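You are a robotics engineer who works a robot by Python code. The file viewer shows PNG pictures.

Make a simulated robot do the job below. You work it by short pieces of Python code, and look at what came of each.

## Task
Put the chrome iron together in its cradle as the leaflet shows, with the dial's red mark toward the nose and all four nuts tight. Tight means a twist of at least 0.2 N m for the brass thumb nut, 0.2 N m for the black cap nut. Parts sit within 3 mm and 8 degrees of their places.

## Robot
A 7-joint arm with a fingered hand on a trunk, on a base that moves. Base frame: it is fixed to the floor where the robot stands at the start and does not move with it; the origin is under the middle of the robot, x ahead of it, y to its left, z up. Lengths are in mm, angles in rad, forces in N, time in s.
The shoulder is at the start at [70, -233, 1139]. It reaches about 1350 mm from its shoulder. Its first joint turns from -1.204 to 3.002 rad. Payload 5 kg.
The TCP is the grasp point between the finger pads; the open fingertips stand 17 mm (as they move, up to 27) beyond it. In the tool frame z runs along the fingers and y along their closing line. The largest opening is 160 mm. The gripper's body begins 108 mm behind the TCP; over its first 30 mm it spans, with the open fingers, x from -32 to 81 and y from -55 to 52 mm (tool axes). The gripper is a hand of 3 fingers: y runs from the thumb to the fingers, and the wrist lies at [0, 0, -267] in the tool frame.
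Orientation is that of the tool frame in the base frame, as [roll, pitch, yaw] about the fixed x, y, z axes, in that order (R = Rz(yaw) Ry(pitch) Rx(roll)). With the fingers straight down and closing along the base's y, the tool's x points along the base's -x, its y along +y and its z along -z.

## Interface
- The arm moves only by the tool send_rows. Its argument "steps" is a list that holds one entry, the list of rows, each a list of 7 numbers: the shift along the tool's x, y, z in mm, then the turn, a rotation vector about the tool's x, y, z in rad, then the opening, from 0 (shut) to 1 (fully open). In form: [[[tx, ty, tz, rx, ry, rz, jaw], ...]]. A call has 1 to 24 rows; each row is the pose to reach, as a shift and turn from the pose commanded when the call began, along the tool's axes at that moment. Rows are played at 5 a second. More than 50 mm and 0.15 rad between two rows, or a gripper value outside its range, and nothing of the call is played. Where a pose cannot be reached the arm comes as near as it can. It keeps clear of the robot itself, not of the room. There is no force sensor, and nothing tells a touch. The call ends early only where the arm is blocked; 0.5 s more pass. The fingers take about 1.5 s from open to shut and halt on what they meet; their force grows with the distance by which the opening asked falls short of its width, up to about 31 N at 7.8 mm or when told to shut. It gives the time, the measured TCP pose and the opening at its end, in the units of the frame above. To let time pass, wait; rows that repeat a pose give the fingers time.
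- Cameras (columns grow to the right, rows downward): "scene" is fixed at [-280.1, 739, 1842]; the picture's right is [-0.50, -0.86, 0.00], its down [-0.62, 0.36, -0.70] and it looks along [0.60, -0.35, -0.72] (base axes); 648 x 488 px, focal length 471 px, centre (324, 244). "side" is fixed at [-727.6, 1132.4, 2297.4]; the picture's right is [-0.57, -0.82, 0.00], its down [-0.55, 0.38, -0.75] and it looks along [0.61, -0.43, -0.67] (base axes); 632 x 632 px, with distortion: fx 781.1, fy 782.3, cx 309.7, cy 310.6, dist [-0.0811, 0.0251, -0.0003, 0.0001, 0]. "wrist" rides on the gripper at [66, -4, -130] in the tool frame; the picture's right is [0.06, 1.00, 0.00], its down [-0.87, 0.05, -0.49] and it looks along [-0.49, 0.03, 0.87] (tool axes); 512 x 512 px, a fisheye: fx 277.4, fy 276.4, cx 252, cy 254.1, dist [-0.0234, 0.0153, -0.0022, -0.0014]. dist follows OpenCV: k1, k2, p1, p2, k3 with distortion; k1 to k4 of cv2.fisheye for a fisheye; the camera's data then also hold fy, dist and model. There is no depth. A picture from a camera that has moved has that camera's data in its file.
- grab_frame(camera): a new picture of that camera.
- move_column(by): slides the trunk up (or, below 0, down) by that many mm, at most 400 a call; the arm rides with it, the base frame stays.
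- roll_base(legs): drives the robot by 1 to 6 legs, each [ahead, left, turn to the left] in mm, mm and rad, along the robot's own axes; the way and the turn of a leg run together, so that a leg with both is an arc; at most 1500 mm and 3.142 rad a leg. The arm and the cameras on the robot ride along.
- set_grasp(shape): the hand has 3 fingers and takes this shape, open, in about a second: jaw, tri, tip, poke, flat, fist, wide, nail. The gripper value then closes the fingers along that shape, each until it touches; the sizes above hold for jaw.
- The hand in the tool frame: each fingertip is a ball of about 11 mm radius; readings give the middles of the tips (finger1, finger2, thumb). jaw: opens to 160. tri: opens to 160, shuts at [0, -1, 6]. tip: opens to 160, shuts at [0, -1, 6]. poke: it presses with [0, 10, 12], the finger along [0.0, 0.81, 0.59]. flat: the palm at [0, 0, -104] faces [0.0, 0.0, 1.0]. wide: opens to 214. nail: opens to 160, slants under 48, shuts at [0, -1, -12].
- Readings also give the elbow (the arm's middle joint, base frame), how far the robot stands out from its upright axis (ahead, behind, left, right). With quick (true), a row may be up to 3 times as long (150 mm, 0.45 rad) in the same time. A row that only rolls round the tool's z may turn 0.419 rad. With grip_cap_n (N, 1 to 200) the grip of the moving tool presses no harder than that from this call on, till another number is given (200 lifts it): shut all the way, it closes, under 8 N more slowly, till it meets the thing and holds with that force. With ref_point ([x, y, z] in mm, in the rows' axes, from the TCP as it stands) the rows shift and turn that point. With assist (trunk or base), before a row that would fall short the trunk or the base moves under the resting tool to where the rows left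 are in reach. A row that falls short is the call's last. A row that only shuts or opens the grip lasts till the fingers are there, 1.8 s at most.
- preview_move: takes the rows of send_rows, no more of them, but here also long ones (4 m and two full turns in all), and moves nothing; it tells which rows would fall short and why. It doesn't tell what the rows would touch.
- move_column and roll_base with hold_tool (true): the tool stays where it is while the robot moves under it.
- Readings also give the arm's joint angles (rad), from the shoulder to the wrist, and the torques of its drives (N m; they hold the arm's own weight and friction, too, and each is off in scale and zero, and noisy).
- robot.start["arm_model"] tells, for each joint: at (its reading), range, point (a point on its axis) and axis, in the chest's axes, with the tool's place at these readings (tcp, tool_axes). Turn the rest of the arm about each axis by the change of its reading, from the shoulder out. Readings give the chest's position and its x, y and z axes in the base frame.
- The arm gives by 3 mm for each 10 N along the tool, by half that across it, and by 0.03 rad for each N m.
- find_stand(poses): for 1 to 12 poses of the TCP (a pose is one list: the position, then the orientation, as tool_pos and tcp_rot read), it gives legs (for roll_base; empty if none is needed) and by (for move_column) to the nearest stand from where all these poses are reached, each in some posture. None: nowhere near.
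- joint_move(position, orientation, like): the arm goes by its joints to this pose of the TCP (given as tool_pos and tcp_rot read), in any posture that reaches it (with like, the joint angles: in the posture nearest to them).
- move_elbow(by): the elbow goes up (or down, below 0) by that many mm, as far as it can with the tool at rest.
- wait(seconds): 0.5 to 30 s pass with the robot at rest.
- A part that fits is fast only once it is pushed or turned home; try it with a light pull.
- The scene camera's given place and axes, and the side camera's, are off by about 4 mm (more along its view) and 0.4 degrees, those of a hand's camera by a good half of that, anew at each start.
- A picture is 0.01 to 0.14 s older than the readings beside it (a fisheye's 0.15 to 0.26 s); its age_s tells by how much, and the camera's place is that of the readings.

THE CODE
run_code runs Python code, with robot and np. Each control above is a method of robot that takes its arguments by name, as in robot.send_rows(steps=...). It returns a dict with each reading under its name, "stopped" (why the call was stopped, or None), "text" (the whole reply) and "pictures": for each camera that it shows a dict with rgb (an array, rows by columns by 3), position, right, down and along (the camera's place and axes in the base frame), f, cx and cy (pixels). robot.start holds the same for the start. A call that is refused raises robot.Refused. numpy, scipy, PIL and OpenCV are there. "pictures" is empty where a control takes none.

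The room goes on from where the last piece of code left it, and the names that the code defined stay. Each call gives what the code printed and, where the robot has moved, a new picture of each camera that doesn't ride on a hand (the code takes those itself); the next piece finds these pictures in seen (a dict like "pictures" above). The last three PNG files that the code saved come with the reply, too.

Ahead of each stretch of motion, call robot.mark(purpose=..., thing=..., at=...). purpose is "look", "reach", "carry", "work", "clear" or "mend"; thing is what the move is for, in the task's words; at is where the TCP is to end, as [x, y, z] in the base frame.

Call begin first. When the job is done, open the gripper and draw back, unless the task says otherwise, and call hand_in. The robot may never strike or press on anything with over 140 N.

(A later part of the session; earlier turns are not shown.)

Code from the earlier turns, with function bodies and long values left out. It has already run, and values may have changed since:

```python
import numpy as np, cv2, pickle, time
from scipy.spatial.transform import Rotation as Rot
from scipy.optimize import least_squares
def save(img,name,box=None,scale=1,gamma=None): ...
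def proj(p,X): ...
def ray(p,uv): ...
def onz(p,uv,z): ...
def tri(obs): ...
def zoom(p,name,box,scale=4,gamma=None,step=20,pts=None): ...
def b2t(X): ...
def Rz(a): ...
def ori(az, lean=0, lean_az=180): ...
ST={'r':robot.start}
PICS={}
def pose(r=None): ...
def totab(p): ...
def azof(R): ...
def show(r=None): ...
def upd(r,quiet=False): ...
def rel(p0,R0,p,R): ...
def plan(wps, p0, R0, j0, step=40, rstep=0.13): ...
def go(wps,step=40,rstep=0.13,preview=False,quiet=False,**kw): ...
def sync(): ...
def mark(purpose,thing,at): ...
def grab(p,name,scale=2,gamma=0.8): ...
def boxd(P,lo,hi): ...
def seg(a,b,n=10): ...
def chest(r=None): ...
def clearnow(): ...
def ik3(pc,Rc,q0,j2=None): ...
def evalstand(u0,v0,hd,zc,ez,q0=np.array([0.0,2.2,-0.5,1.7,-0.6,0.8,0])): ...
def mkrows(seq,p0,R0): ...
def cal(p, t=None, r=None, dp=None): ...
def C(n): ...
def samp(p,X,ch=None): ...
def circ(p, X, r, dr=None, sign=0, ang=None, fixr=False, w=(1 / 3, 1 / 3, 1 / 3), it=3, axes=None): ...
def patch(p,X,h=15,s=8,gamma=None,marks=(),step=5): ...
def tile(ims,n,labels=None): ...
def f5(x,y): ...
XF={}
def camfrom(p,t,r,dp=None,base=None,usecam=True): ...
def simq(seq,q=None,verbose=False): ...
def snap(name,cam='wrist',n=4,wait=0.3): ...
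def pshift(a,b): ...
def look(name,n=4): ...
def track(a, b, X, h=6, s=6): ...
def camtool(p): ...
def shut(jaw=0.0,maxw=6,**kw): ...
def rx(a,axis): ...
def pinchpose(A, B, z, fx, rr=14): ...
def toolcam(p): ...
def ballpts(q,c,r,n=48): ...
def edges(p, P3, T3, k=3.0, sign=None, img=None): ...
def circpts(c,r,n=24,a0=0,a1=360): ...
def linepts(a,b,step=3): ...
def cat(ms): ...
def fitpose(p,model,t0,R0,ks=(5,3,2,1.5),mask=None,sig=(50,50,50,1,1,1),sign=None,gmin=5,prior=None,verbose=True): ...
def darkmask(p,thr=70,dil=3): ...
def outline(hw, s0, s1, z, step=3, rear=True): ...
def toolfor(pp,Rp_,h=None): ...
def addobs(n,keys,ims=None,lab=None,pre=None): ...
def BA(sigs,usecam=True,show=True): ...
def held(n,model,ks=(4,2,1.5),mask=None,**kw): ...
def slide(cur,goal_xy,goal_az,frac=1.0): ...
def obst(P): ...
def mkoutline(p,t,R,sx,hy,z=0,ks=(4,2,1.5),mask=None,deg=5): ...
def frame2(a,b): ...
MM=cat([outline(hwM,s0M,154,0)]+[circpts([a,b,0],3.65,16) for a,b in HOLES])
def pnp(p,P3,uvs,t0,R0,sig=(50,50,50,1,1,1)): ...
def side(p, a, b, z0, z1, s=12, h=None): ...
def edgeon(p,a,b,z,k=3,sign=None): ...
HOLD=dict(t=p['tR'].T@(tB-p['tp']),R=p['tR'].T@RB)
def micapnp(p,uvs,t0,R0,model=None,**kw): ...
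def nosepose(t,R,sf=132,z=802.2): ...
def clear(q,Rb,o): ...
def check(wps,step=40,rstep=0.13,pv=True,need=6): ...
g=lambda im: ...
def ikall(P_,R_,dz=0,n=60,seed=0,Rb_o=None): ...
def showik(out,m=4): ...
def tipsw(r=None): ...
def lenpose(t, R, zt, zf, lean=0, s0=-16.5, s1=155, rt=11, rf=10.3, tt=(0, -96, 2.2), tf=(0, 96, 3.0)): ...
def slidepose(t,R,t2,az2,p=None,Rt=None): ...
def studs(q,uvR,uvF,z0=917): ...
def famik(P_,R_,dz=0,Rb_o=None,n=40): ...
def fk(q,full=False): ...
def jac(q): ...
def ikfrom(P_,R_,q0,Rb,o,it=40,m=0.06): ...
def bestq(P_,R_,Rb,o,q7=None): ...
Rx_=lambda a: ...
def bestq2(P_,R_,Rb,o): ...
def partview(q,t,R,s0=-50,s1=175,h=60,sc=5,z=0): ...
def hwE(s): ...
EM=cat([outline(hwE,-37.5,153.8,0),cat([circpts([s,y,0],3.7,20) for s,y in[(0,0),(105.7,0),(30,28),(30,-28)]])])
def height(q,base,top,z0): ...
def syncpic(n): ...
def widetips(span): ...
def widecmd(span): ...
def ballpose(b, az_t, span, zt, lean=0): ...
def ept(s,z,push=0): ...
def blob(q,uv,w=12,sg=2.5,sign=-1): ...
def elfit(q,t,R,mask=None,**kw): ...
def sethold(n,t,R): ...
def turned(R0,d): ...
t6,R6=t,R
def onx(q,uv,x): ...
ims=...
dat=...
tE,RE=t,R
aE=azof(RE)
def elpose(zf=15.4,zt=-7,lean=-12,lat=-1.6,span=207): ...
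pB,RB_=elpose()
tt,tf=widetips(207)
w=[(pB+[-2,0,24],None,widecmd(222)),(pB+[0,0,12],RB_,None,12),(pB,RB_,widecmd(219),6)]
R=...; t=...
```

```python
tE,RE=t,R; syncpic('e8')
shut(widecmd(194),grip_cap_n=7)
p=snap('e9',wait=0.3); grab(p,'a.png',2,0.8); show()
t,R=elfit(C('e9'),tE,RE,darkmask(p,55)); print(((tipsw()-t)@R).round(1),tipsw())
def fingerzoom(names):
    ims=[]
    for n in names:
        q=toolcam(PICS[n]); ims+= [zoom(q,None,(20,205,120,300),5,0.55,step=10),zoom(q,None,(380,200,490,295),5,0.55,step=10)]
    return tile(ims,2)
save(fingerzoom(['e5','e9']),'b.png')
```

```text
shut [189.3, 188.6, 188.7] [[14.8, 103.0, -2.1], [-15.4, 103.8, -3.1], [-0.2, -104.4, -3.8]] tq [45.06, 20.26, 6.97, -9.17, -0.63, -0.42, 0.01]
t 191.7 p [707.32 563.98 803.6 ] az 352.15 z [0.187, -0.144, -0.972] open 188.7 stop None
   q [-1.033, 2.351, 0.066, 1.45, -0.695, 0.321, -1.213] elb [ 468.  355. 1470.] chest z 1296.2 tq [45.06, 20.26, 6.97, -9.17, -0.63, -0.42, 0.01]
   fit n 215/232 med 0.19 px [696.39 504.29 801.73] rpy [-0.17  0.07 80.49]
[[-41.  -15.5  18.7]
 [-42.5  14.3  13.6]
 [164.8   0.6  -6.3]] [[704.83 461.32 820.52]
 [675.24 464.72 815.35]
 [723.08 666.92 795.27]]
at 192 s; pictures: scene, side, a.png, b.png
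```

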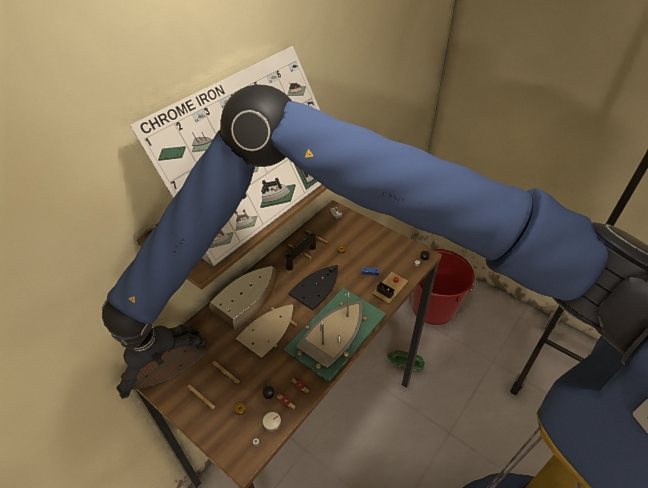

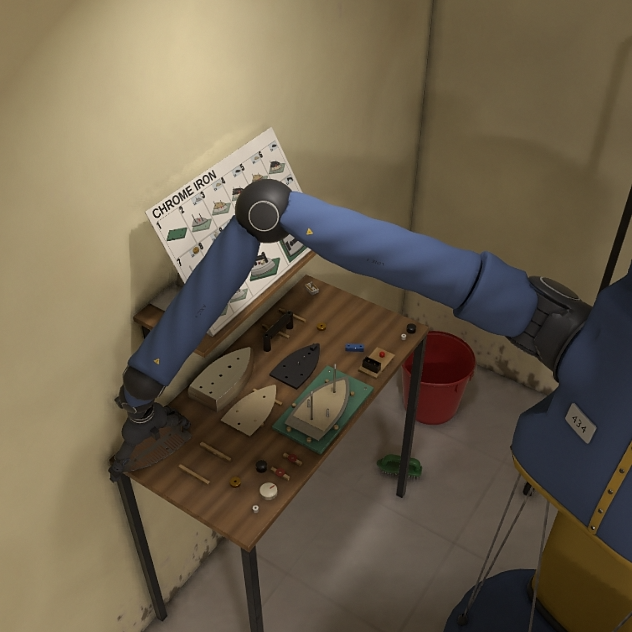

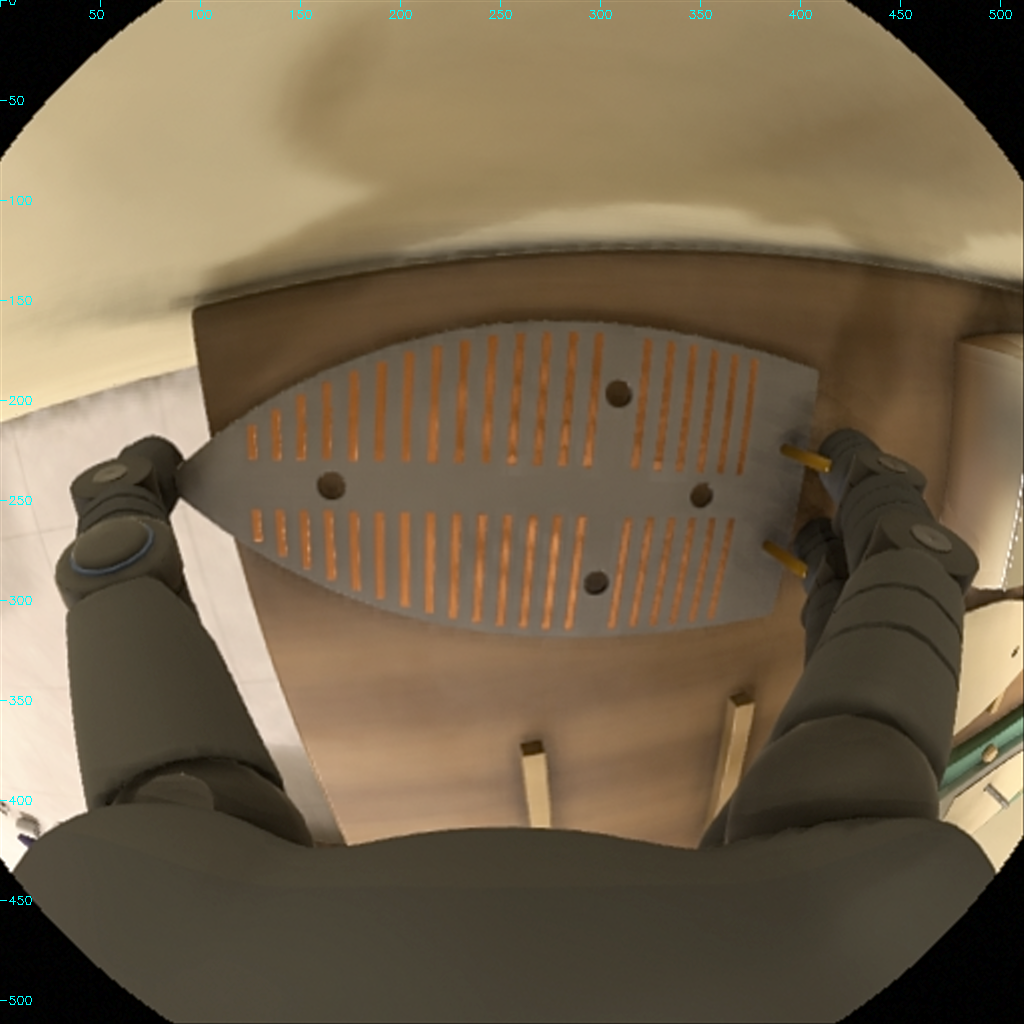

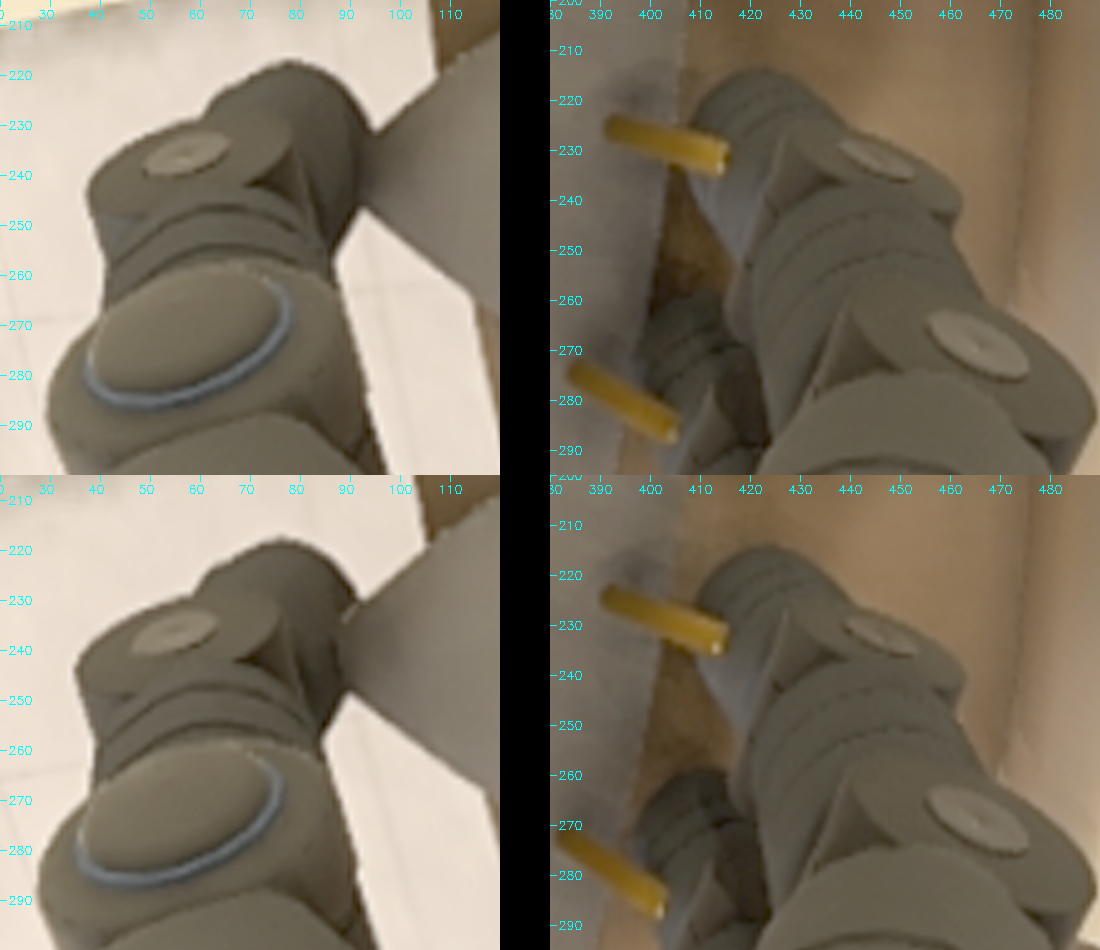

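```python
sethold('e9',t,R); H0=dict(HOLD); tE,RE=t,R
mark('carry','heating element',[426,220,933])
go([(ST['cp']+[0,0,3],None,None,0.8),(ST['cp']+[0,0,7],None,None,2)])
p=snap('e10',wait=0.4,n=3); grab(p,'a.png',2,0.8)
q=toolcam(p); t,R=elfit(q,HOLD['t'],HOLD['R'],darkmask(p,55)); print(((np.array(ST['r']['fingertips'])-t)@R).round(1)); print('moved in hand',(t-H0['t'])@H0['R'],(t+R@[154,0,0]-H0['t']-H0['R']@[154,0,0])@H0['R'])
save(fingerzoom(['e9','e10']),'b.png')
```

```text
hold [-3.   60.06  8.38] [-168.07    6.33  -88.38]
t 193.1 p [708.56 564.15 809.4 ] az 352.09 z [0.187, -0.143, -0.972] open 188.5 stop None
   q [-1.018, 2.351, 0.061, 1.456, -0.7, 0.325, -1.216] elb [ 465.  357. 1470.] chest z 1296.2 tq [45.18, 21.28, 7.13, -9.97, -0.83, -0.3, 0.13]
   meas-cmd [ 1.34 -0.41  0.5 ] [ 0.06 -0.01 -0.05]
   fit n 219/232 med 0.17 px [-2.75 60.    8.79] rpy [-168.31    6.38  -88.39]
[[-41.  -15.2  19. ]
 [-43.6  14.9  12.9]
 [165.3   0.5  -6.8]]
moved in hand [ 0.01 -0.33 -0.36] [ 0.01 -0.26 -0.22]
at 193 s; pictures: scene, side, a.png, b.png
```

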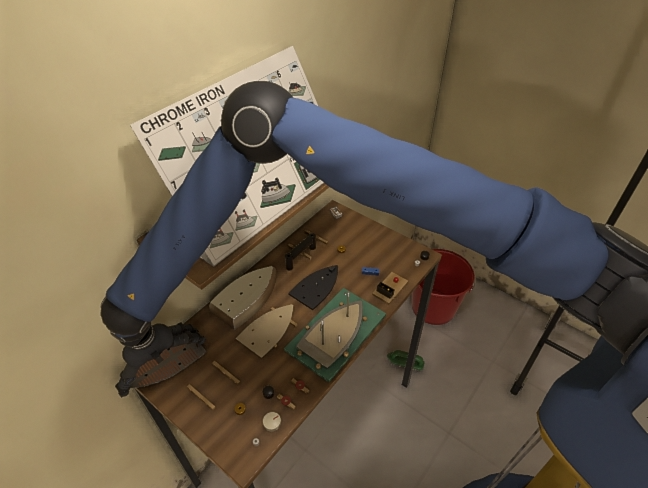

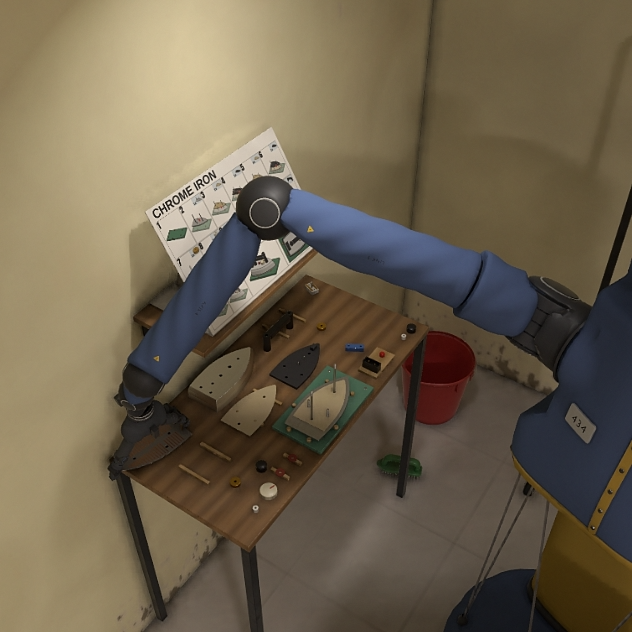

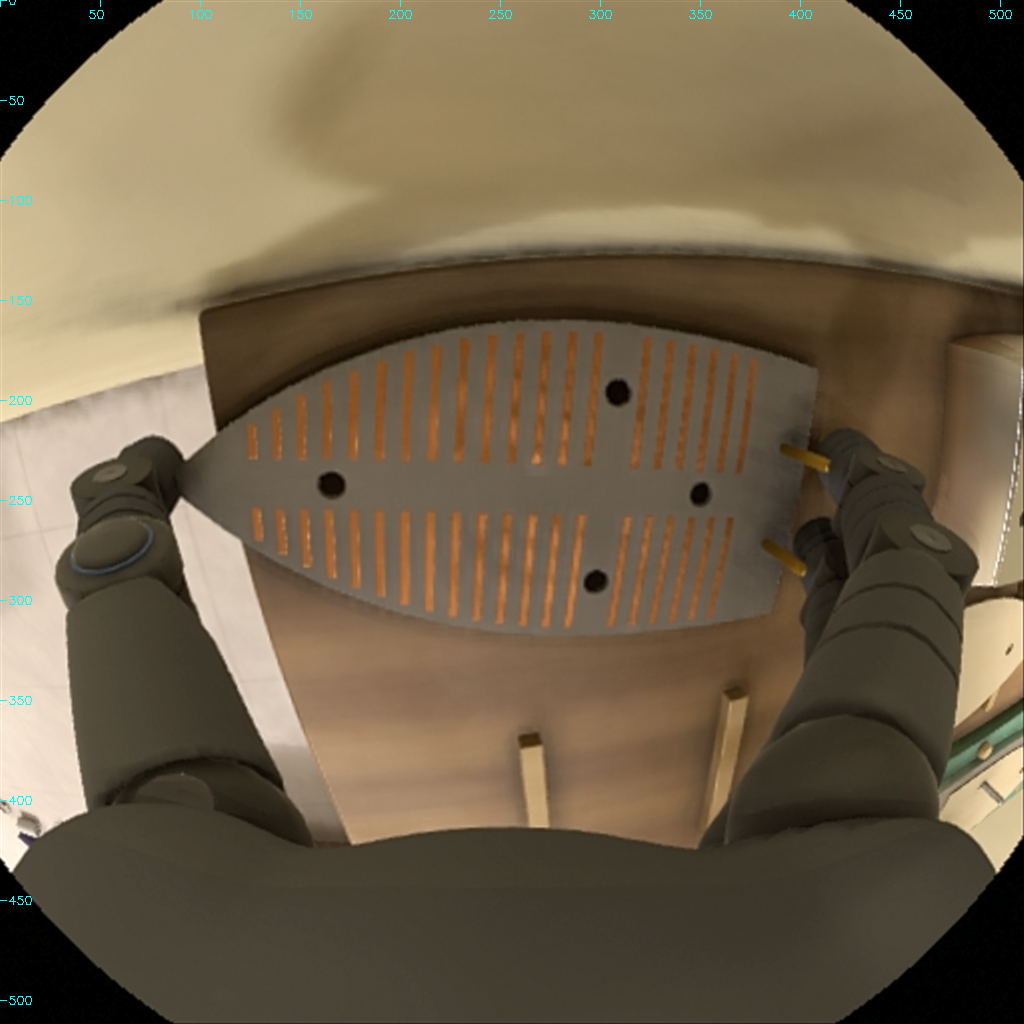

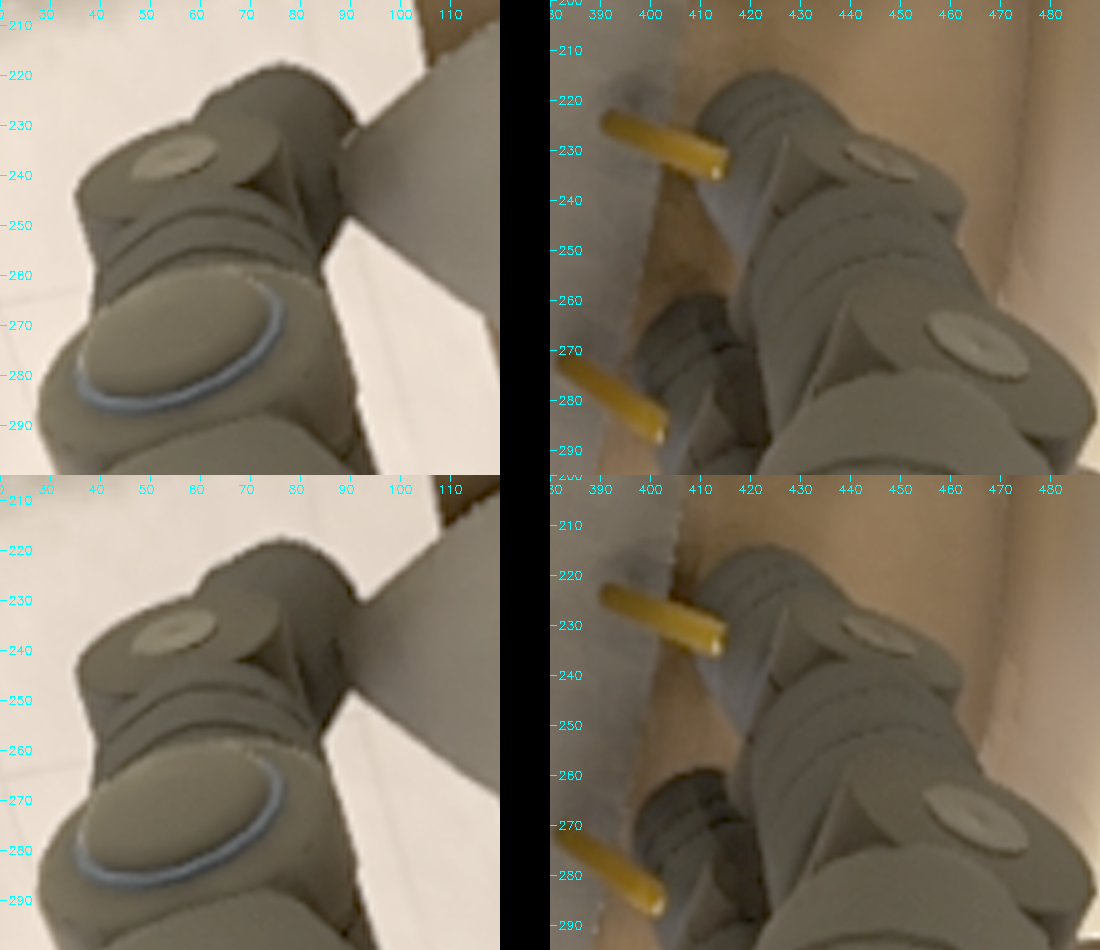

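```python
HOLD.update(t=t,R=R); H1=dict(HOLD); R0=ST['cR'].copy()
ph,Rh=toolfor([427,281.5,929],Rz(270.7)); print(ph,azof(Rh),Rh[:,2])
w1=[(ST['cp']+[-6,1,6],turned(R0,-2),None,10),(ST['cp']+[-30,6,17],turned(R0,-10),None,16),(np.array([600,582,842.]),turned(R0,-42),None,28)]
w2=[(np.array([470,540,910.]),turned(R0,-90),None),(np.array([378,390,940.]),turned(R0,-138),None),(ph+[-60,0,0],Rh,None)]
if check(w1+w2,step=45,rstep=0.147):
    go(w1,rstep=0.147); p=snap('e11',wait=0.3,n=2); grab(p,'a.png',2,0.8)
    q=toolcam(p); t,R=elfit(q,HOLD['t'],HOLD['R'],darkmask(p,55)); print(((np.array(ST['r']['fingertips'])-t)@R).round(1)); print('moved in hand',(t-H0['t'])@H0['R'],(t+R@[154,0,0]-H0['t']-H0['R']@[154,0,0])@H0['R'])
```

```text
[427.11 220.84 931.24] 182.3283396244219 [-0.2   0.11 -0.97]
sim: end q [ 0.53  2.21 -1.13  2.4  -0.74  0.25  1.55] elb [ 365. -137. 1562.] min clear {'wrist': 43, 'j5': 80, 'fore': 56, 'hand': 49, 'rack': 543} err 0.0
23 rows: every row is in reach
t 195.0 p [603.33 580.72 845.4 ] az 310.44 z [0.042, -0.235, -0.971] open 188.5 stop None
   q [-1.002, 2.33, 0.255, 1.538, -0.96, 0.414, -0.504] elb [ 466.  347. 1477.] chest z 1297.6 tq [46.94, 19.2, 10.0, -7.54, -0.99, 0.01, 0.15]
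   meas-cmd [ 3.33 -1.28  3.4 ] [-0.15  0.09  0.25]
   fit n 227/232 med 0.31 px [-3.06 60.13  9.37] rpy [-168.57    6.46  -88.28]
[[-40.8 -15.6  19.6]
 [-43.4  14.6  13.6]
 [165.5   0.6  -6.4]]
moved in hand [-0.18 -0.15 -0.97] [-0.18 -0.34 -0.57]
at 195 s; pictures: scene, side, a.png
```

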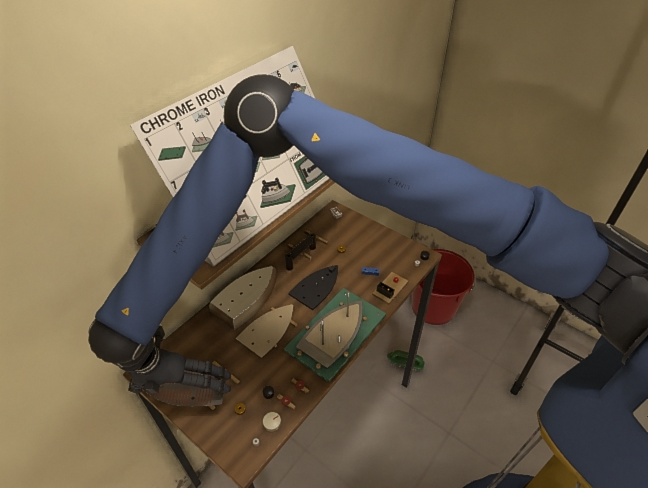

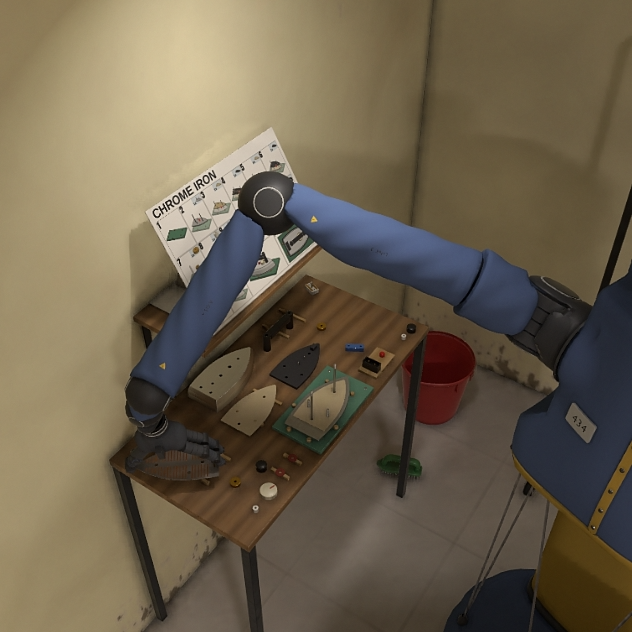

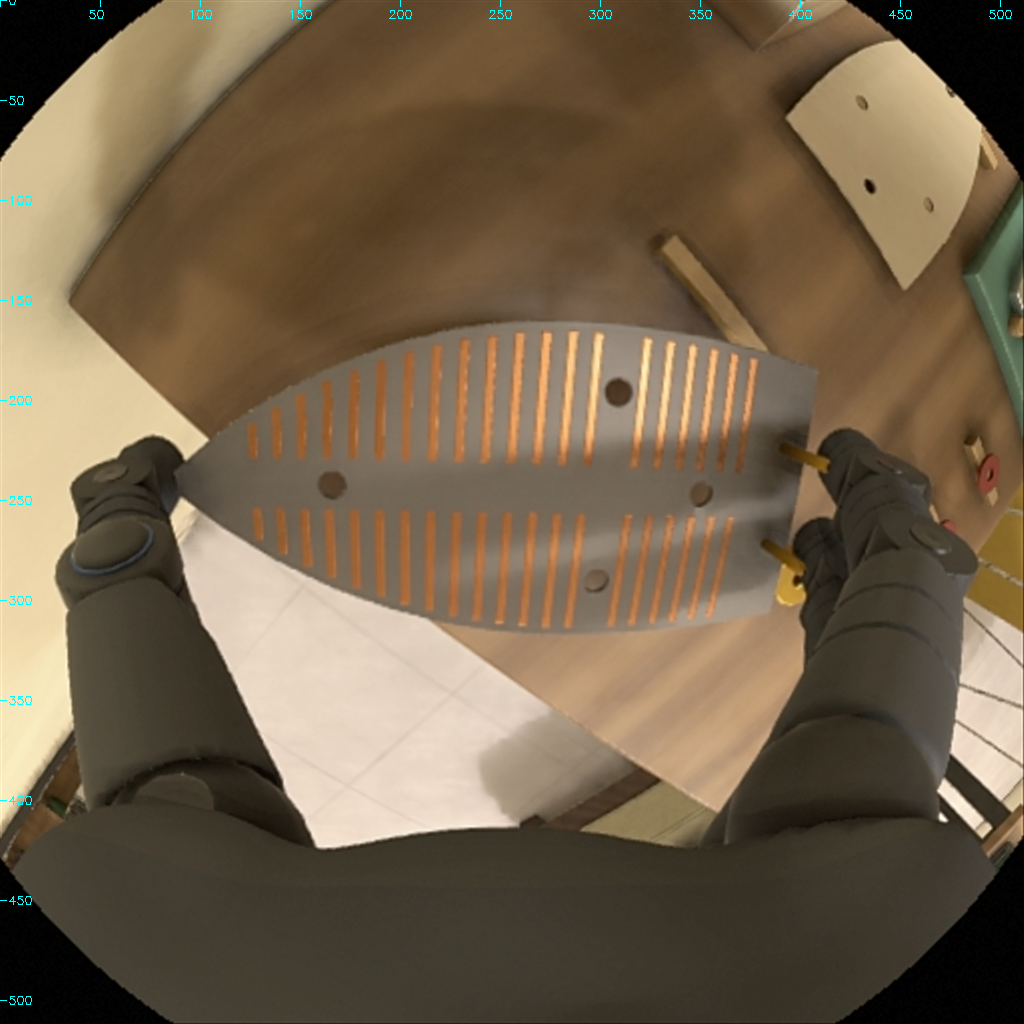

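```python
HOLD.update(t=t,R=R)
ph,Rh=toolfor([427,281.5,930],Rz(270.7))
w2=[(np.array([560,578,862.]),turned(R0,-56),None),(np.array([450,530,918.]),turned(R0,-92),None),(np.array([362,400,952.]),turned(R0,-136),None),(ph+[-62,35,5],Rz(4)@Rh,None),(ph+[-62,0,0],Rh,None,20)]
if check(w2,step=45,rstep=0.149):
    go(w2,step=45,rstep=0.149); p=look('e12',3); grab(p,'a.png',2,0.8); clearnow()
    q=toolcam(p); t,R=elfit(q,HOLD['t'],HOLD['R'],darkmask(p,55)); print(((np.array(ST['r']['fingertips'])-t)@R).round(1)); print('moved in hand',(t-H0['t'])@H0['R'],(t+R@[154,0,0]-H0['t']-H0['R']@[154,0,0])@H0['R'])
```

```text
sim: end q [ 0.54  2.21 -1.13  2.41 -0.74  0.23  1.55] elb [ 366. -139. 1563.] min clear {'wrist': 62, 'j5': 129, 'fore': 97, 'hand': 66, 'rack': 542} err 0.0
19 rows: every row is in reach
t 201.2 p [368.36 217.73 935.1 ] az 182.73 z [-0.204, 0.11, -0.973] open 188.2 stop None
   q [0.541, 2.206, -1.127, 2.403, -0.759, 0.246, 1.543] elb [ 357. -144. 1566.] chest z 1294.7 tq [-0.28, 34.15, 11.25, -2.34, 0.51, 0.19, 0.09]
   meas-cmd [ 3.34 -2.91  2.36] [0.04 0.29 0.27]
   clearance {'wrist': 102, 'j5': 153, 'fore': 149, 'hand': 110, 'rack': 536} wrist [ 421.  189. 1195.] j5 [ 417.  178. 1288.]
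   fit n 182/232 med 0.48 px [-1.57 60.32  4.26] rpy [-162.37    2.85  -89.24]
[[-42.3 -14.   12.5]
 [-44.2  15.7   3.8]
 [165.5   0.3  -1. ]]
moved in hand [ 0.23 -0.56  4.32] [-0.08 -0.24 -5.3 ]
at 202 s; pictures: scene, side, a.png
```

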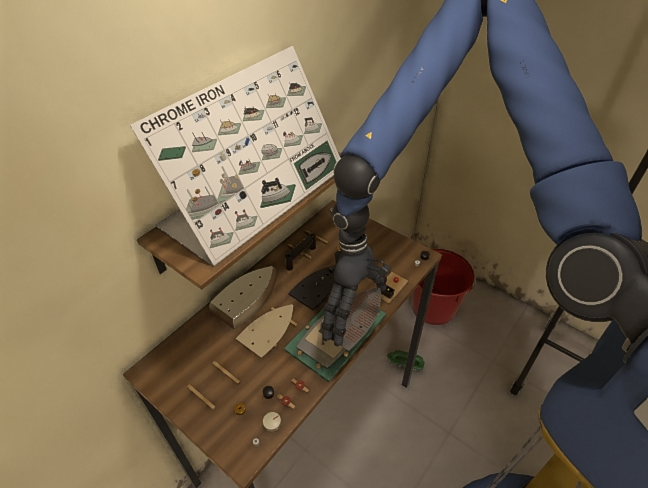

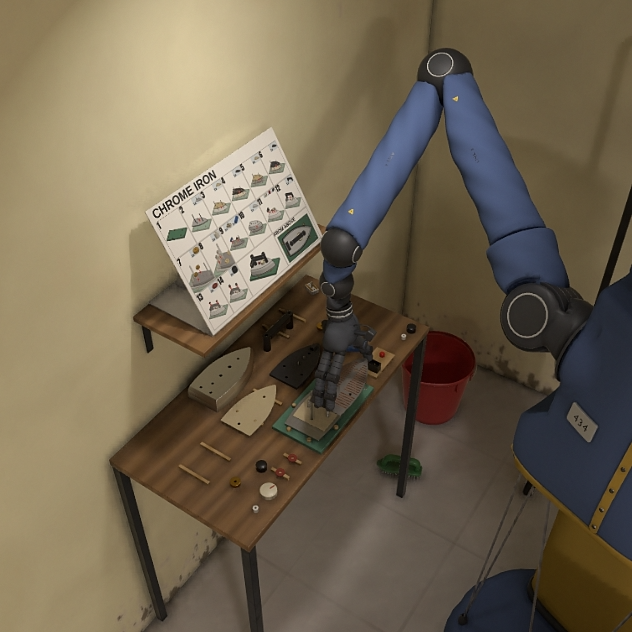

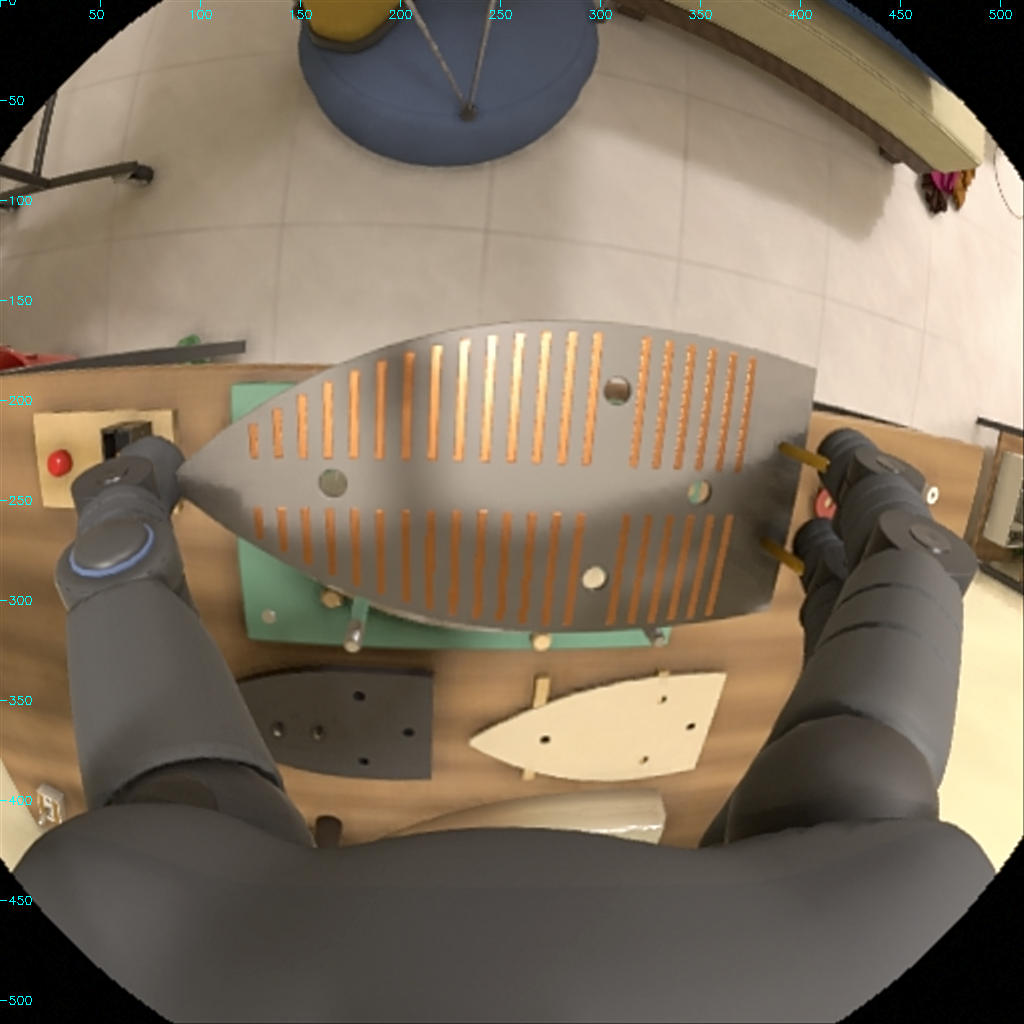

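```python
q=toolcam(PICS['e12']); t,R=fitpose(q,EM,HOLD['t']+[0,0,1],HOLD['R'],ks=(2.5,1.5,1.5),mask=darkmask(PICS['e12'],55)); HOLD.update(t=t,R=R)
print(((np.array(ST['r']['fingertips'])-t)@R).round(1)); print('moved in hand',(t-H0['t'])@H0['R'],(t+R@[154,0,0]-H0['t']-H0['R']@[154,0,0])@H0['R'])
q=C('e12')
a=zoom(q,None,(160,300,195,335),14,1.0,step=10); b=zoom(q,None,(312,300,347,335),14,0.9,step=10)
save(tile([a,b],2),'a.png')
for k,r_,sg in(('scrF',4,0),('ppR',3.5,1),('mAF',3.5,1),('mAR',3.5,1)): print(k,circ(q,XF[k],r_,dr=3.5,sign=sg,it=5)[0]-XF[k])
print(proj(q,[[427,281.5,917],[428.3,175.5,917]]))
```

```text
fit n 227/232 med 0.28 px [-2.88 59.86 10.05] rpy [-168.84    6.24  -88.6 ]
[[-41.4 -15.5  19.3]
 [-43.6  15.   14.1]
 [165.3   0.2  -5. ]]
moved in hand [ 0.01 -0.46 -1.63] [ 0.01  0.07 -2.  ]
scrF [ 0.56 -0.77  0.  ]
ppR [-0.15 -0.51  0.  ]
mAF [ 0.45 -0.69  0.  ]
mAR [ 0.11 -0.    0.  ]
[[327.81 319.27]
 [175.94 320.71]]
at 202 s; pictures: a.png
```

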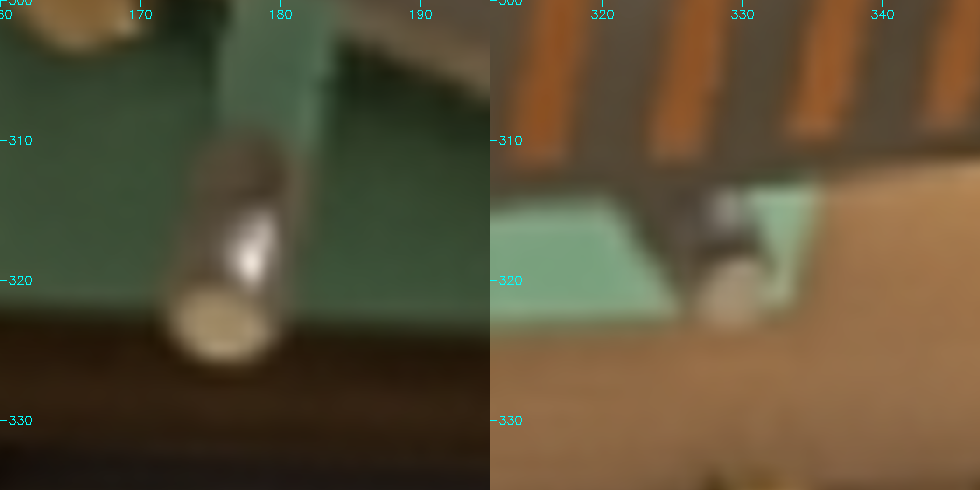

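```python
A,B=studs(q,(329.3,321.0),(175.8,323.2)); print(A,B,np.degrees(np.arctan2(*(B-A)[1::-1]))%360)
for z in(917,918,919): print(z,onz(q,[(329.3,321.0),(175.8,323.2)],z))
tp,tR=PICS['e12']['tp'],PICS['e12']['tR']; Rp=tR@HOLD['R']
hs=[tp+tR@(HOLD['t']+HOLD['R']@[s,0,0]) for s in(0,105.7)]; print(hs,Rot.from_matrix(Rp).as_euler('xyz',degrees=True))
# stud height from two pictures taken from opposite sides
q10=C('n10'); q10=dict(q10); q10['position']=q10['position']-[1.4,1.35,0]; q12=dict(q); q12['position']=q12['position']-[0.3,-0.5,0]
print(tri([(q10,(385.3,154.9)),(q12,(329.3,321.0))]),tri([(q10,(185.3,135.3)),(q12,(175.8,323.2))]))
```

```text
[426.94 281.67 919.55] [428.66 175.67 919.55] 270.9254632804899
917 [[428.55 283.05 917.  ]
 [430.29 175.31 917.  ]]
918 [[427.92 282.51 918.  ]
 [429.65 175.45 918.  ]]
919 [[427.29 281.97 919.  ]
 [429.01 175.59 919.  ]]
[array([367.75, 278.48, 931.62]), array([370.08, 172.81, 931.23])] [ -0.52   0.21 -88.73]
(array([426.95, 282.35, 919.02]), [[0.16, 0.04], [-0.12, -0.02]]) (array([428.04, 176.17, 920.06]), [[0.14, -0.02], [-0.1, 0.02]])
at 202 s; pictures: none, as the robot has not moved
```

```python
def thread(A,B,hs,n,dz,pre=-4):
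    tp,tR=PICS[n]['tp'],PICS[n]['tR']; syncpic(n)
    da=(np.degrees(np.arctan2(*(B-A)[1::-1]))-np.degrees(np.arctan2(*(hs[1]-hs[0])[1::-1]))+180)%360-180
    mid=(hs[0]+hs[1])/2; d=(A+B)/2-mid+(Rz(da)@(tp-mid)-(tp-mid)); d[2]=0; print('shift',d,da)
    p0=tp.copy(); Rn=Rz(da)@tR
    return [(p0+d*.4,None,None),(p0+d*.8+[0,0,pre/2],Rn,None),(p0+d+[0,0,pre],None,None),(p0+d+[0,0,pre-2.5],None,None),(p0+d+[0,0,dz],None,None,3.6)]
w=thread(A,B,hs,'e12',-16)
go(w); p=snap('e13',wait=0.3,n=3); grab(p,'a.png',2,0.8)
q=toolcam(p); t,R=fitpose(q,EM,HOLD['t'],HOLD['R'],ks=(2.5,1.5,1.5),mask=darkmask(p,55)); print('moved in hand',(t-H0['t'])@H0['R'],(t+R@[154,0,0]-H0['t']-H0['R']@[154,0,0])@H0['R'])
uv=proj(q,[t,t+R@[105.7,0,0]]); save(tile([zoom(q,None,(u-15,v-15,u+15,v+15),16,1.0,step=10) for u,v in uv[::-1].round().astype(int)],2),'b.png'); print(uv)
```

```text
shift [58.84  3.03  0.  ] -0.34032562501980124
t 203.4 p [427.46 221.3  918.8 ] az 182.27 z [-0.2, 0.114, -0.973] open 188.2 stop None
   q [0.518, 2.161, -1.134, 2.272, -0.757, 0.286, 1.475] elb [ 375. -129. 1550.] chest z 1294.7 tq [2.22, 38.22, 12.55, -2.0, 0.62, 0.31, 0.22]
   meas-cmd [ 0.22  0.45 -0.3 ] [ 0.29 -0.16 -0.17]
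   fit n 218/232 med 0.22 px [-2.73 59.91 10.04] rpy [-168.62    6.4   -88.5 ]
moved in hand [-0.04 -0.61 -1.58] [-0.04 -0.25 -1.47]
[[349.88 245.91]
 [165.41 241.37]]
at 203 s; pictures: scene, side, a.png, b.png
```

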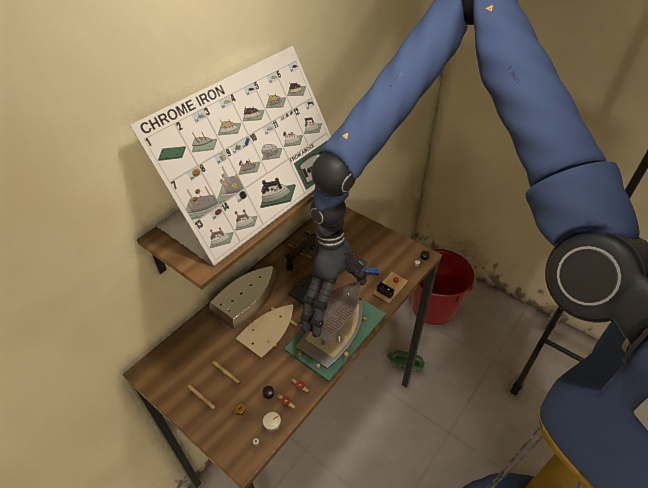

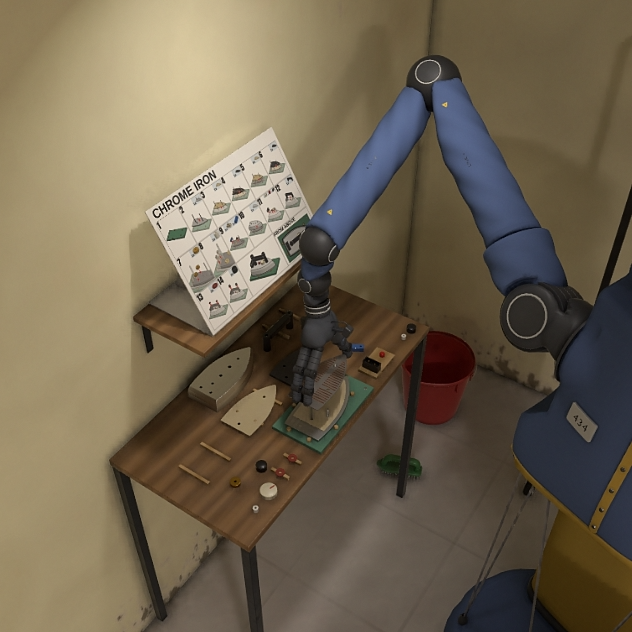

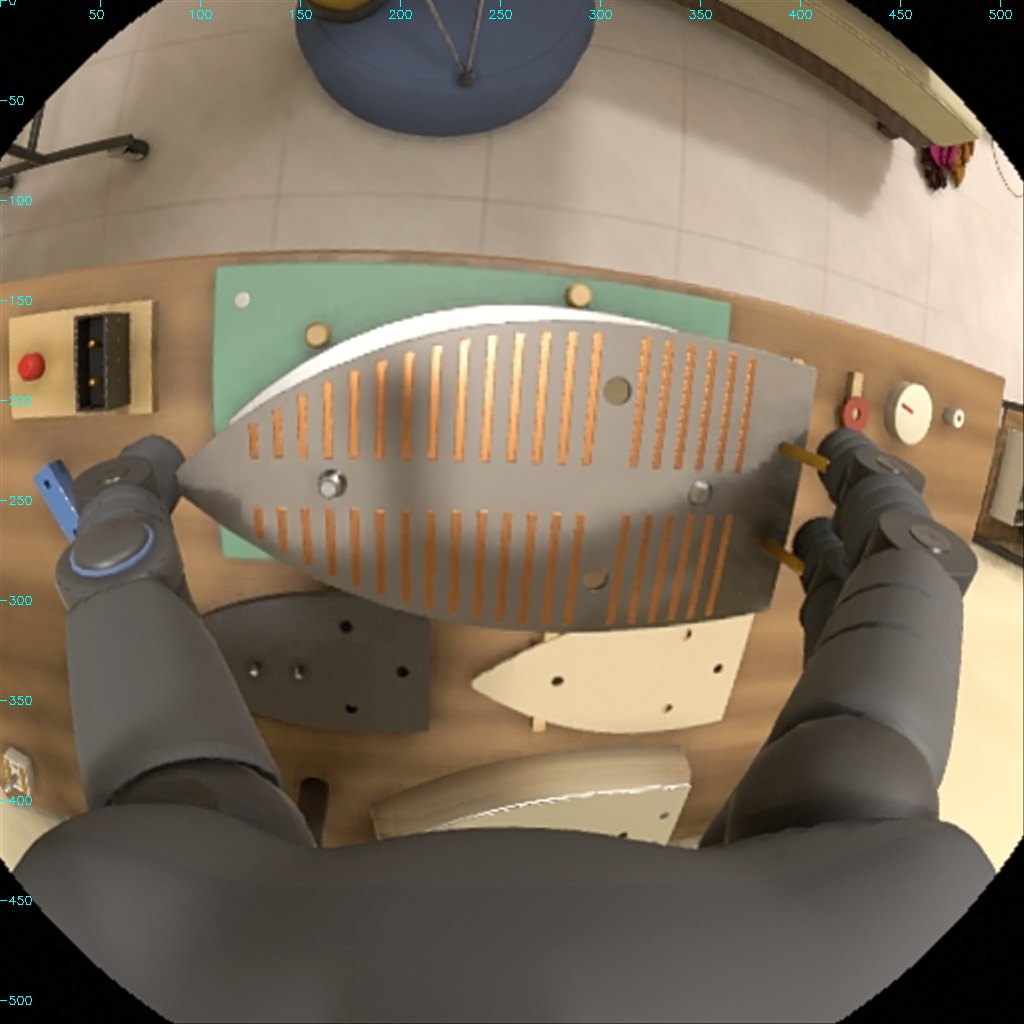

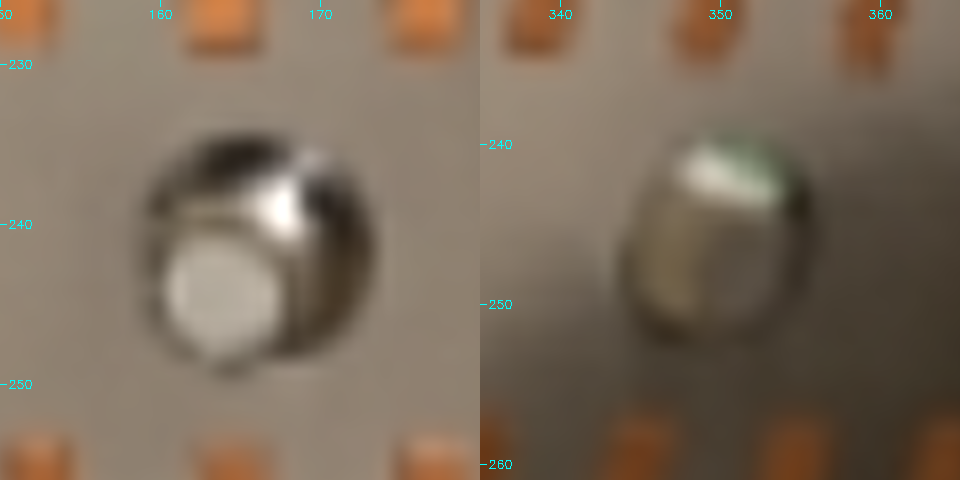

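```python
p0=ST['cp']+[0.6,-0.2,0]
go([(p0+[0,0,-8],None,None),(p0+[0,0,-46],None,None,13),(p0+[0,0,-56],None,None,6)])
mark('clear','heating element',p0)
go([(None,None,0.97)],grip_cap_n=20)
p=snap('e14',wait=0.4,n=3); grab(p,'a.png',2,0.8)
t,R=fitpose(C('e14'),EM,np.array([427.3,281.7,820.]),Rz(270.9),ks=(2.5,1.5,1.5),mask=darkmask(p,55))
```

```text
t 205.1 p [426.62 223.02 861.  ] az 182.27 z [-0.2, 0.114, -0.973] open 188.2 stop None
   q [0.496, 2.079, -1.203, 2.241, -0.71, 0.202, 1.454] elb [ 410. -115. 1513.] chest z 1294.4 tq [4.23, 38.99, 12.77, -0.85, 0.77, 0.32, 0.12]
   meas-cmd [-1.22  2.37 -2.1 ] [ 0.29 -0.16 -0.17]
t 206.2 p [426.51 223.28 861.2 ] az 182.27 z [-0.2, 0.116, -0.973] open 206.4 stop None
   q [0.497, 2.079, -1.201, 2.241, -0.71, 0.202, 1.454] elb [ 410. -115. 1513.] chest z 1294.4 tq [2.63, 38.88, 11.51, -1.73, 0.34, 0.29, 0.19]
   meas-cmd [-1.33  2.63 -1.9 ] [ 0.4  -0.16 -0.2 ]
   fit n 210/232 med 0.23 px [425.54 282.06 822.32] rpy [ -0.02   0.13 -89.02]
at 206 s; pictures: scene, side, a.png
```

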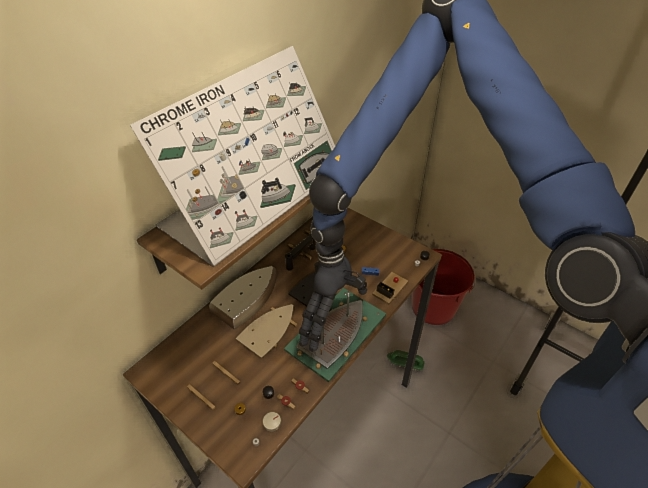

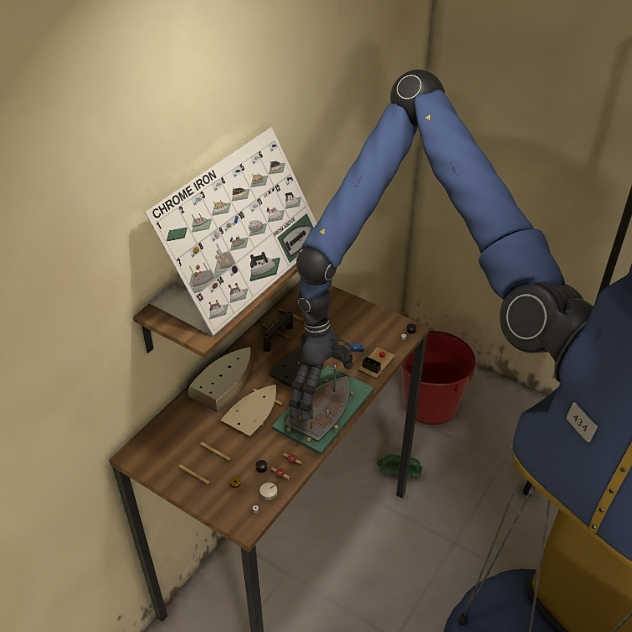

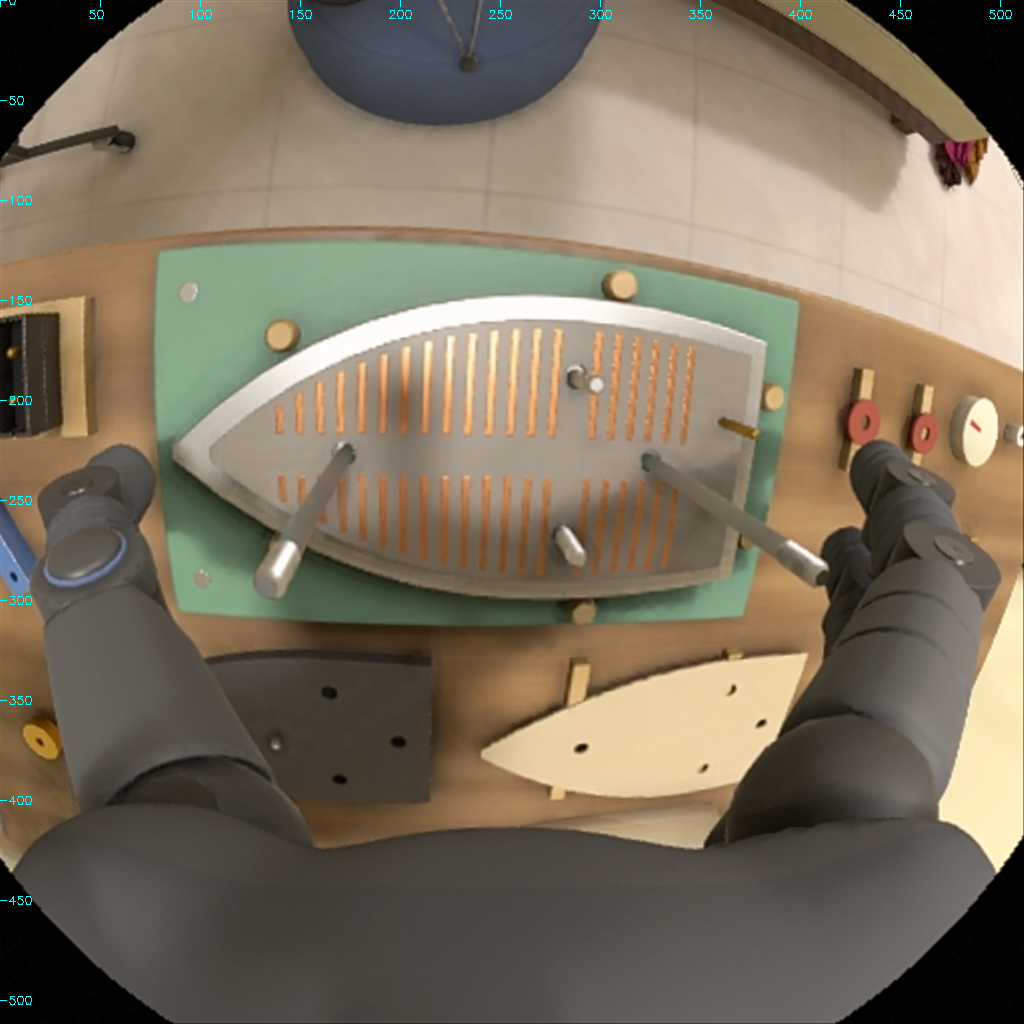

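```python
q=C('e14')
for k in('scrN','scrF'): print(k,circ(q,XF[k],4,dr=3,sign=0,it=5)[0]-XF[k])
tA,RA=micapnp(q,[(380.5,361.5),(290.5,374),(351.7,384),(366.3,344.5)],[572,386,807],Rz(270.4),sig=(50,50,50,.01,.01,1))
def padpose(F,T,lean,tf=(15,69,6.3),tt=(0,-69.5,5.6)):
    # F, T: middles of finger1's and the thumb's balls
    tf=np.array(tf,float); tt=np.array(tt,float); F=np.array(F,float); T=np.array(T,float)
    def f(x):
        R=Rx_(x[1])@ori(x[0],lean,180); d=R@(tf-tt); e=F-T; return d/np.linalg.norm(d)-e/np.linalg.norm(e)
    x=least_squares(f,[185,0]).x; R=Rx_(x[1])@ori(x[0],lean,180)
    return F-R@tf,R
syncpic('e14')
pH,RH=padpose(tA+[0,0,11+14],tA+RA@[139,0,0]+[0,0,11.7+14],11); print(pH,azof(RH),RH[:,2])
w=[(ST['cp']+[30,2,14],ori(182,6,0),0.95),(np.array([520,275,868.]),ori(184,5,180),0.7),(pH,RH,0.54,25)]
if check(w,rstep=0.12):
    mark('reach','mica sheet',pH); go(w,rstep=0.12); clearnow()
    p=look('m0'); grab(p,'a.png',2,0.8)
    t,R=fitpose(C('m0'),MM,tA,RA,ks=(5,3,2,1.5),mask=darkmask(p,85)); print(((tipsw()-t)@R).round(1),ST['r']['fingertips'])
```

```text
scrN [-0.2   1.51  0.  ]
scrF [-0.19  0.99  0.  ]
   fit n 180/204 med 0.15 px [572.04 386.9  806.49] rpy [  0.25  -0.04 -89.83]
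[578.47 316.72 839.15] 173.94128236427352 [ 0.19 -0.   -0.98]
sim: end q [ 0.36  1.82 -0.83  2.06 -1.05 -0.19  1.66] elb [ 481.  -52. 1403.] min clear {'wrist': -6, 'j5': 10, 'fore': 6, 'hand': 3, 'rack': 585} err 0.0
   NOT CLEAR
at 206 s; pictures: none, as the robot has not moved
```

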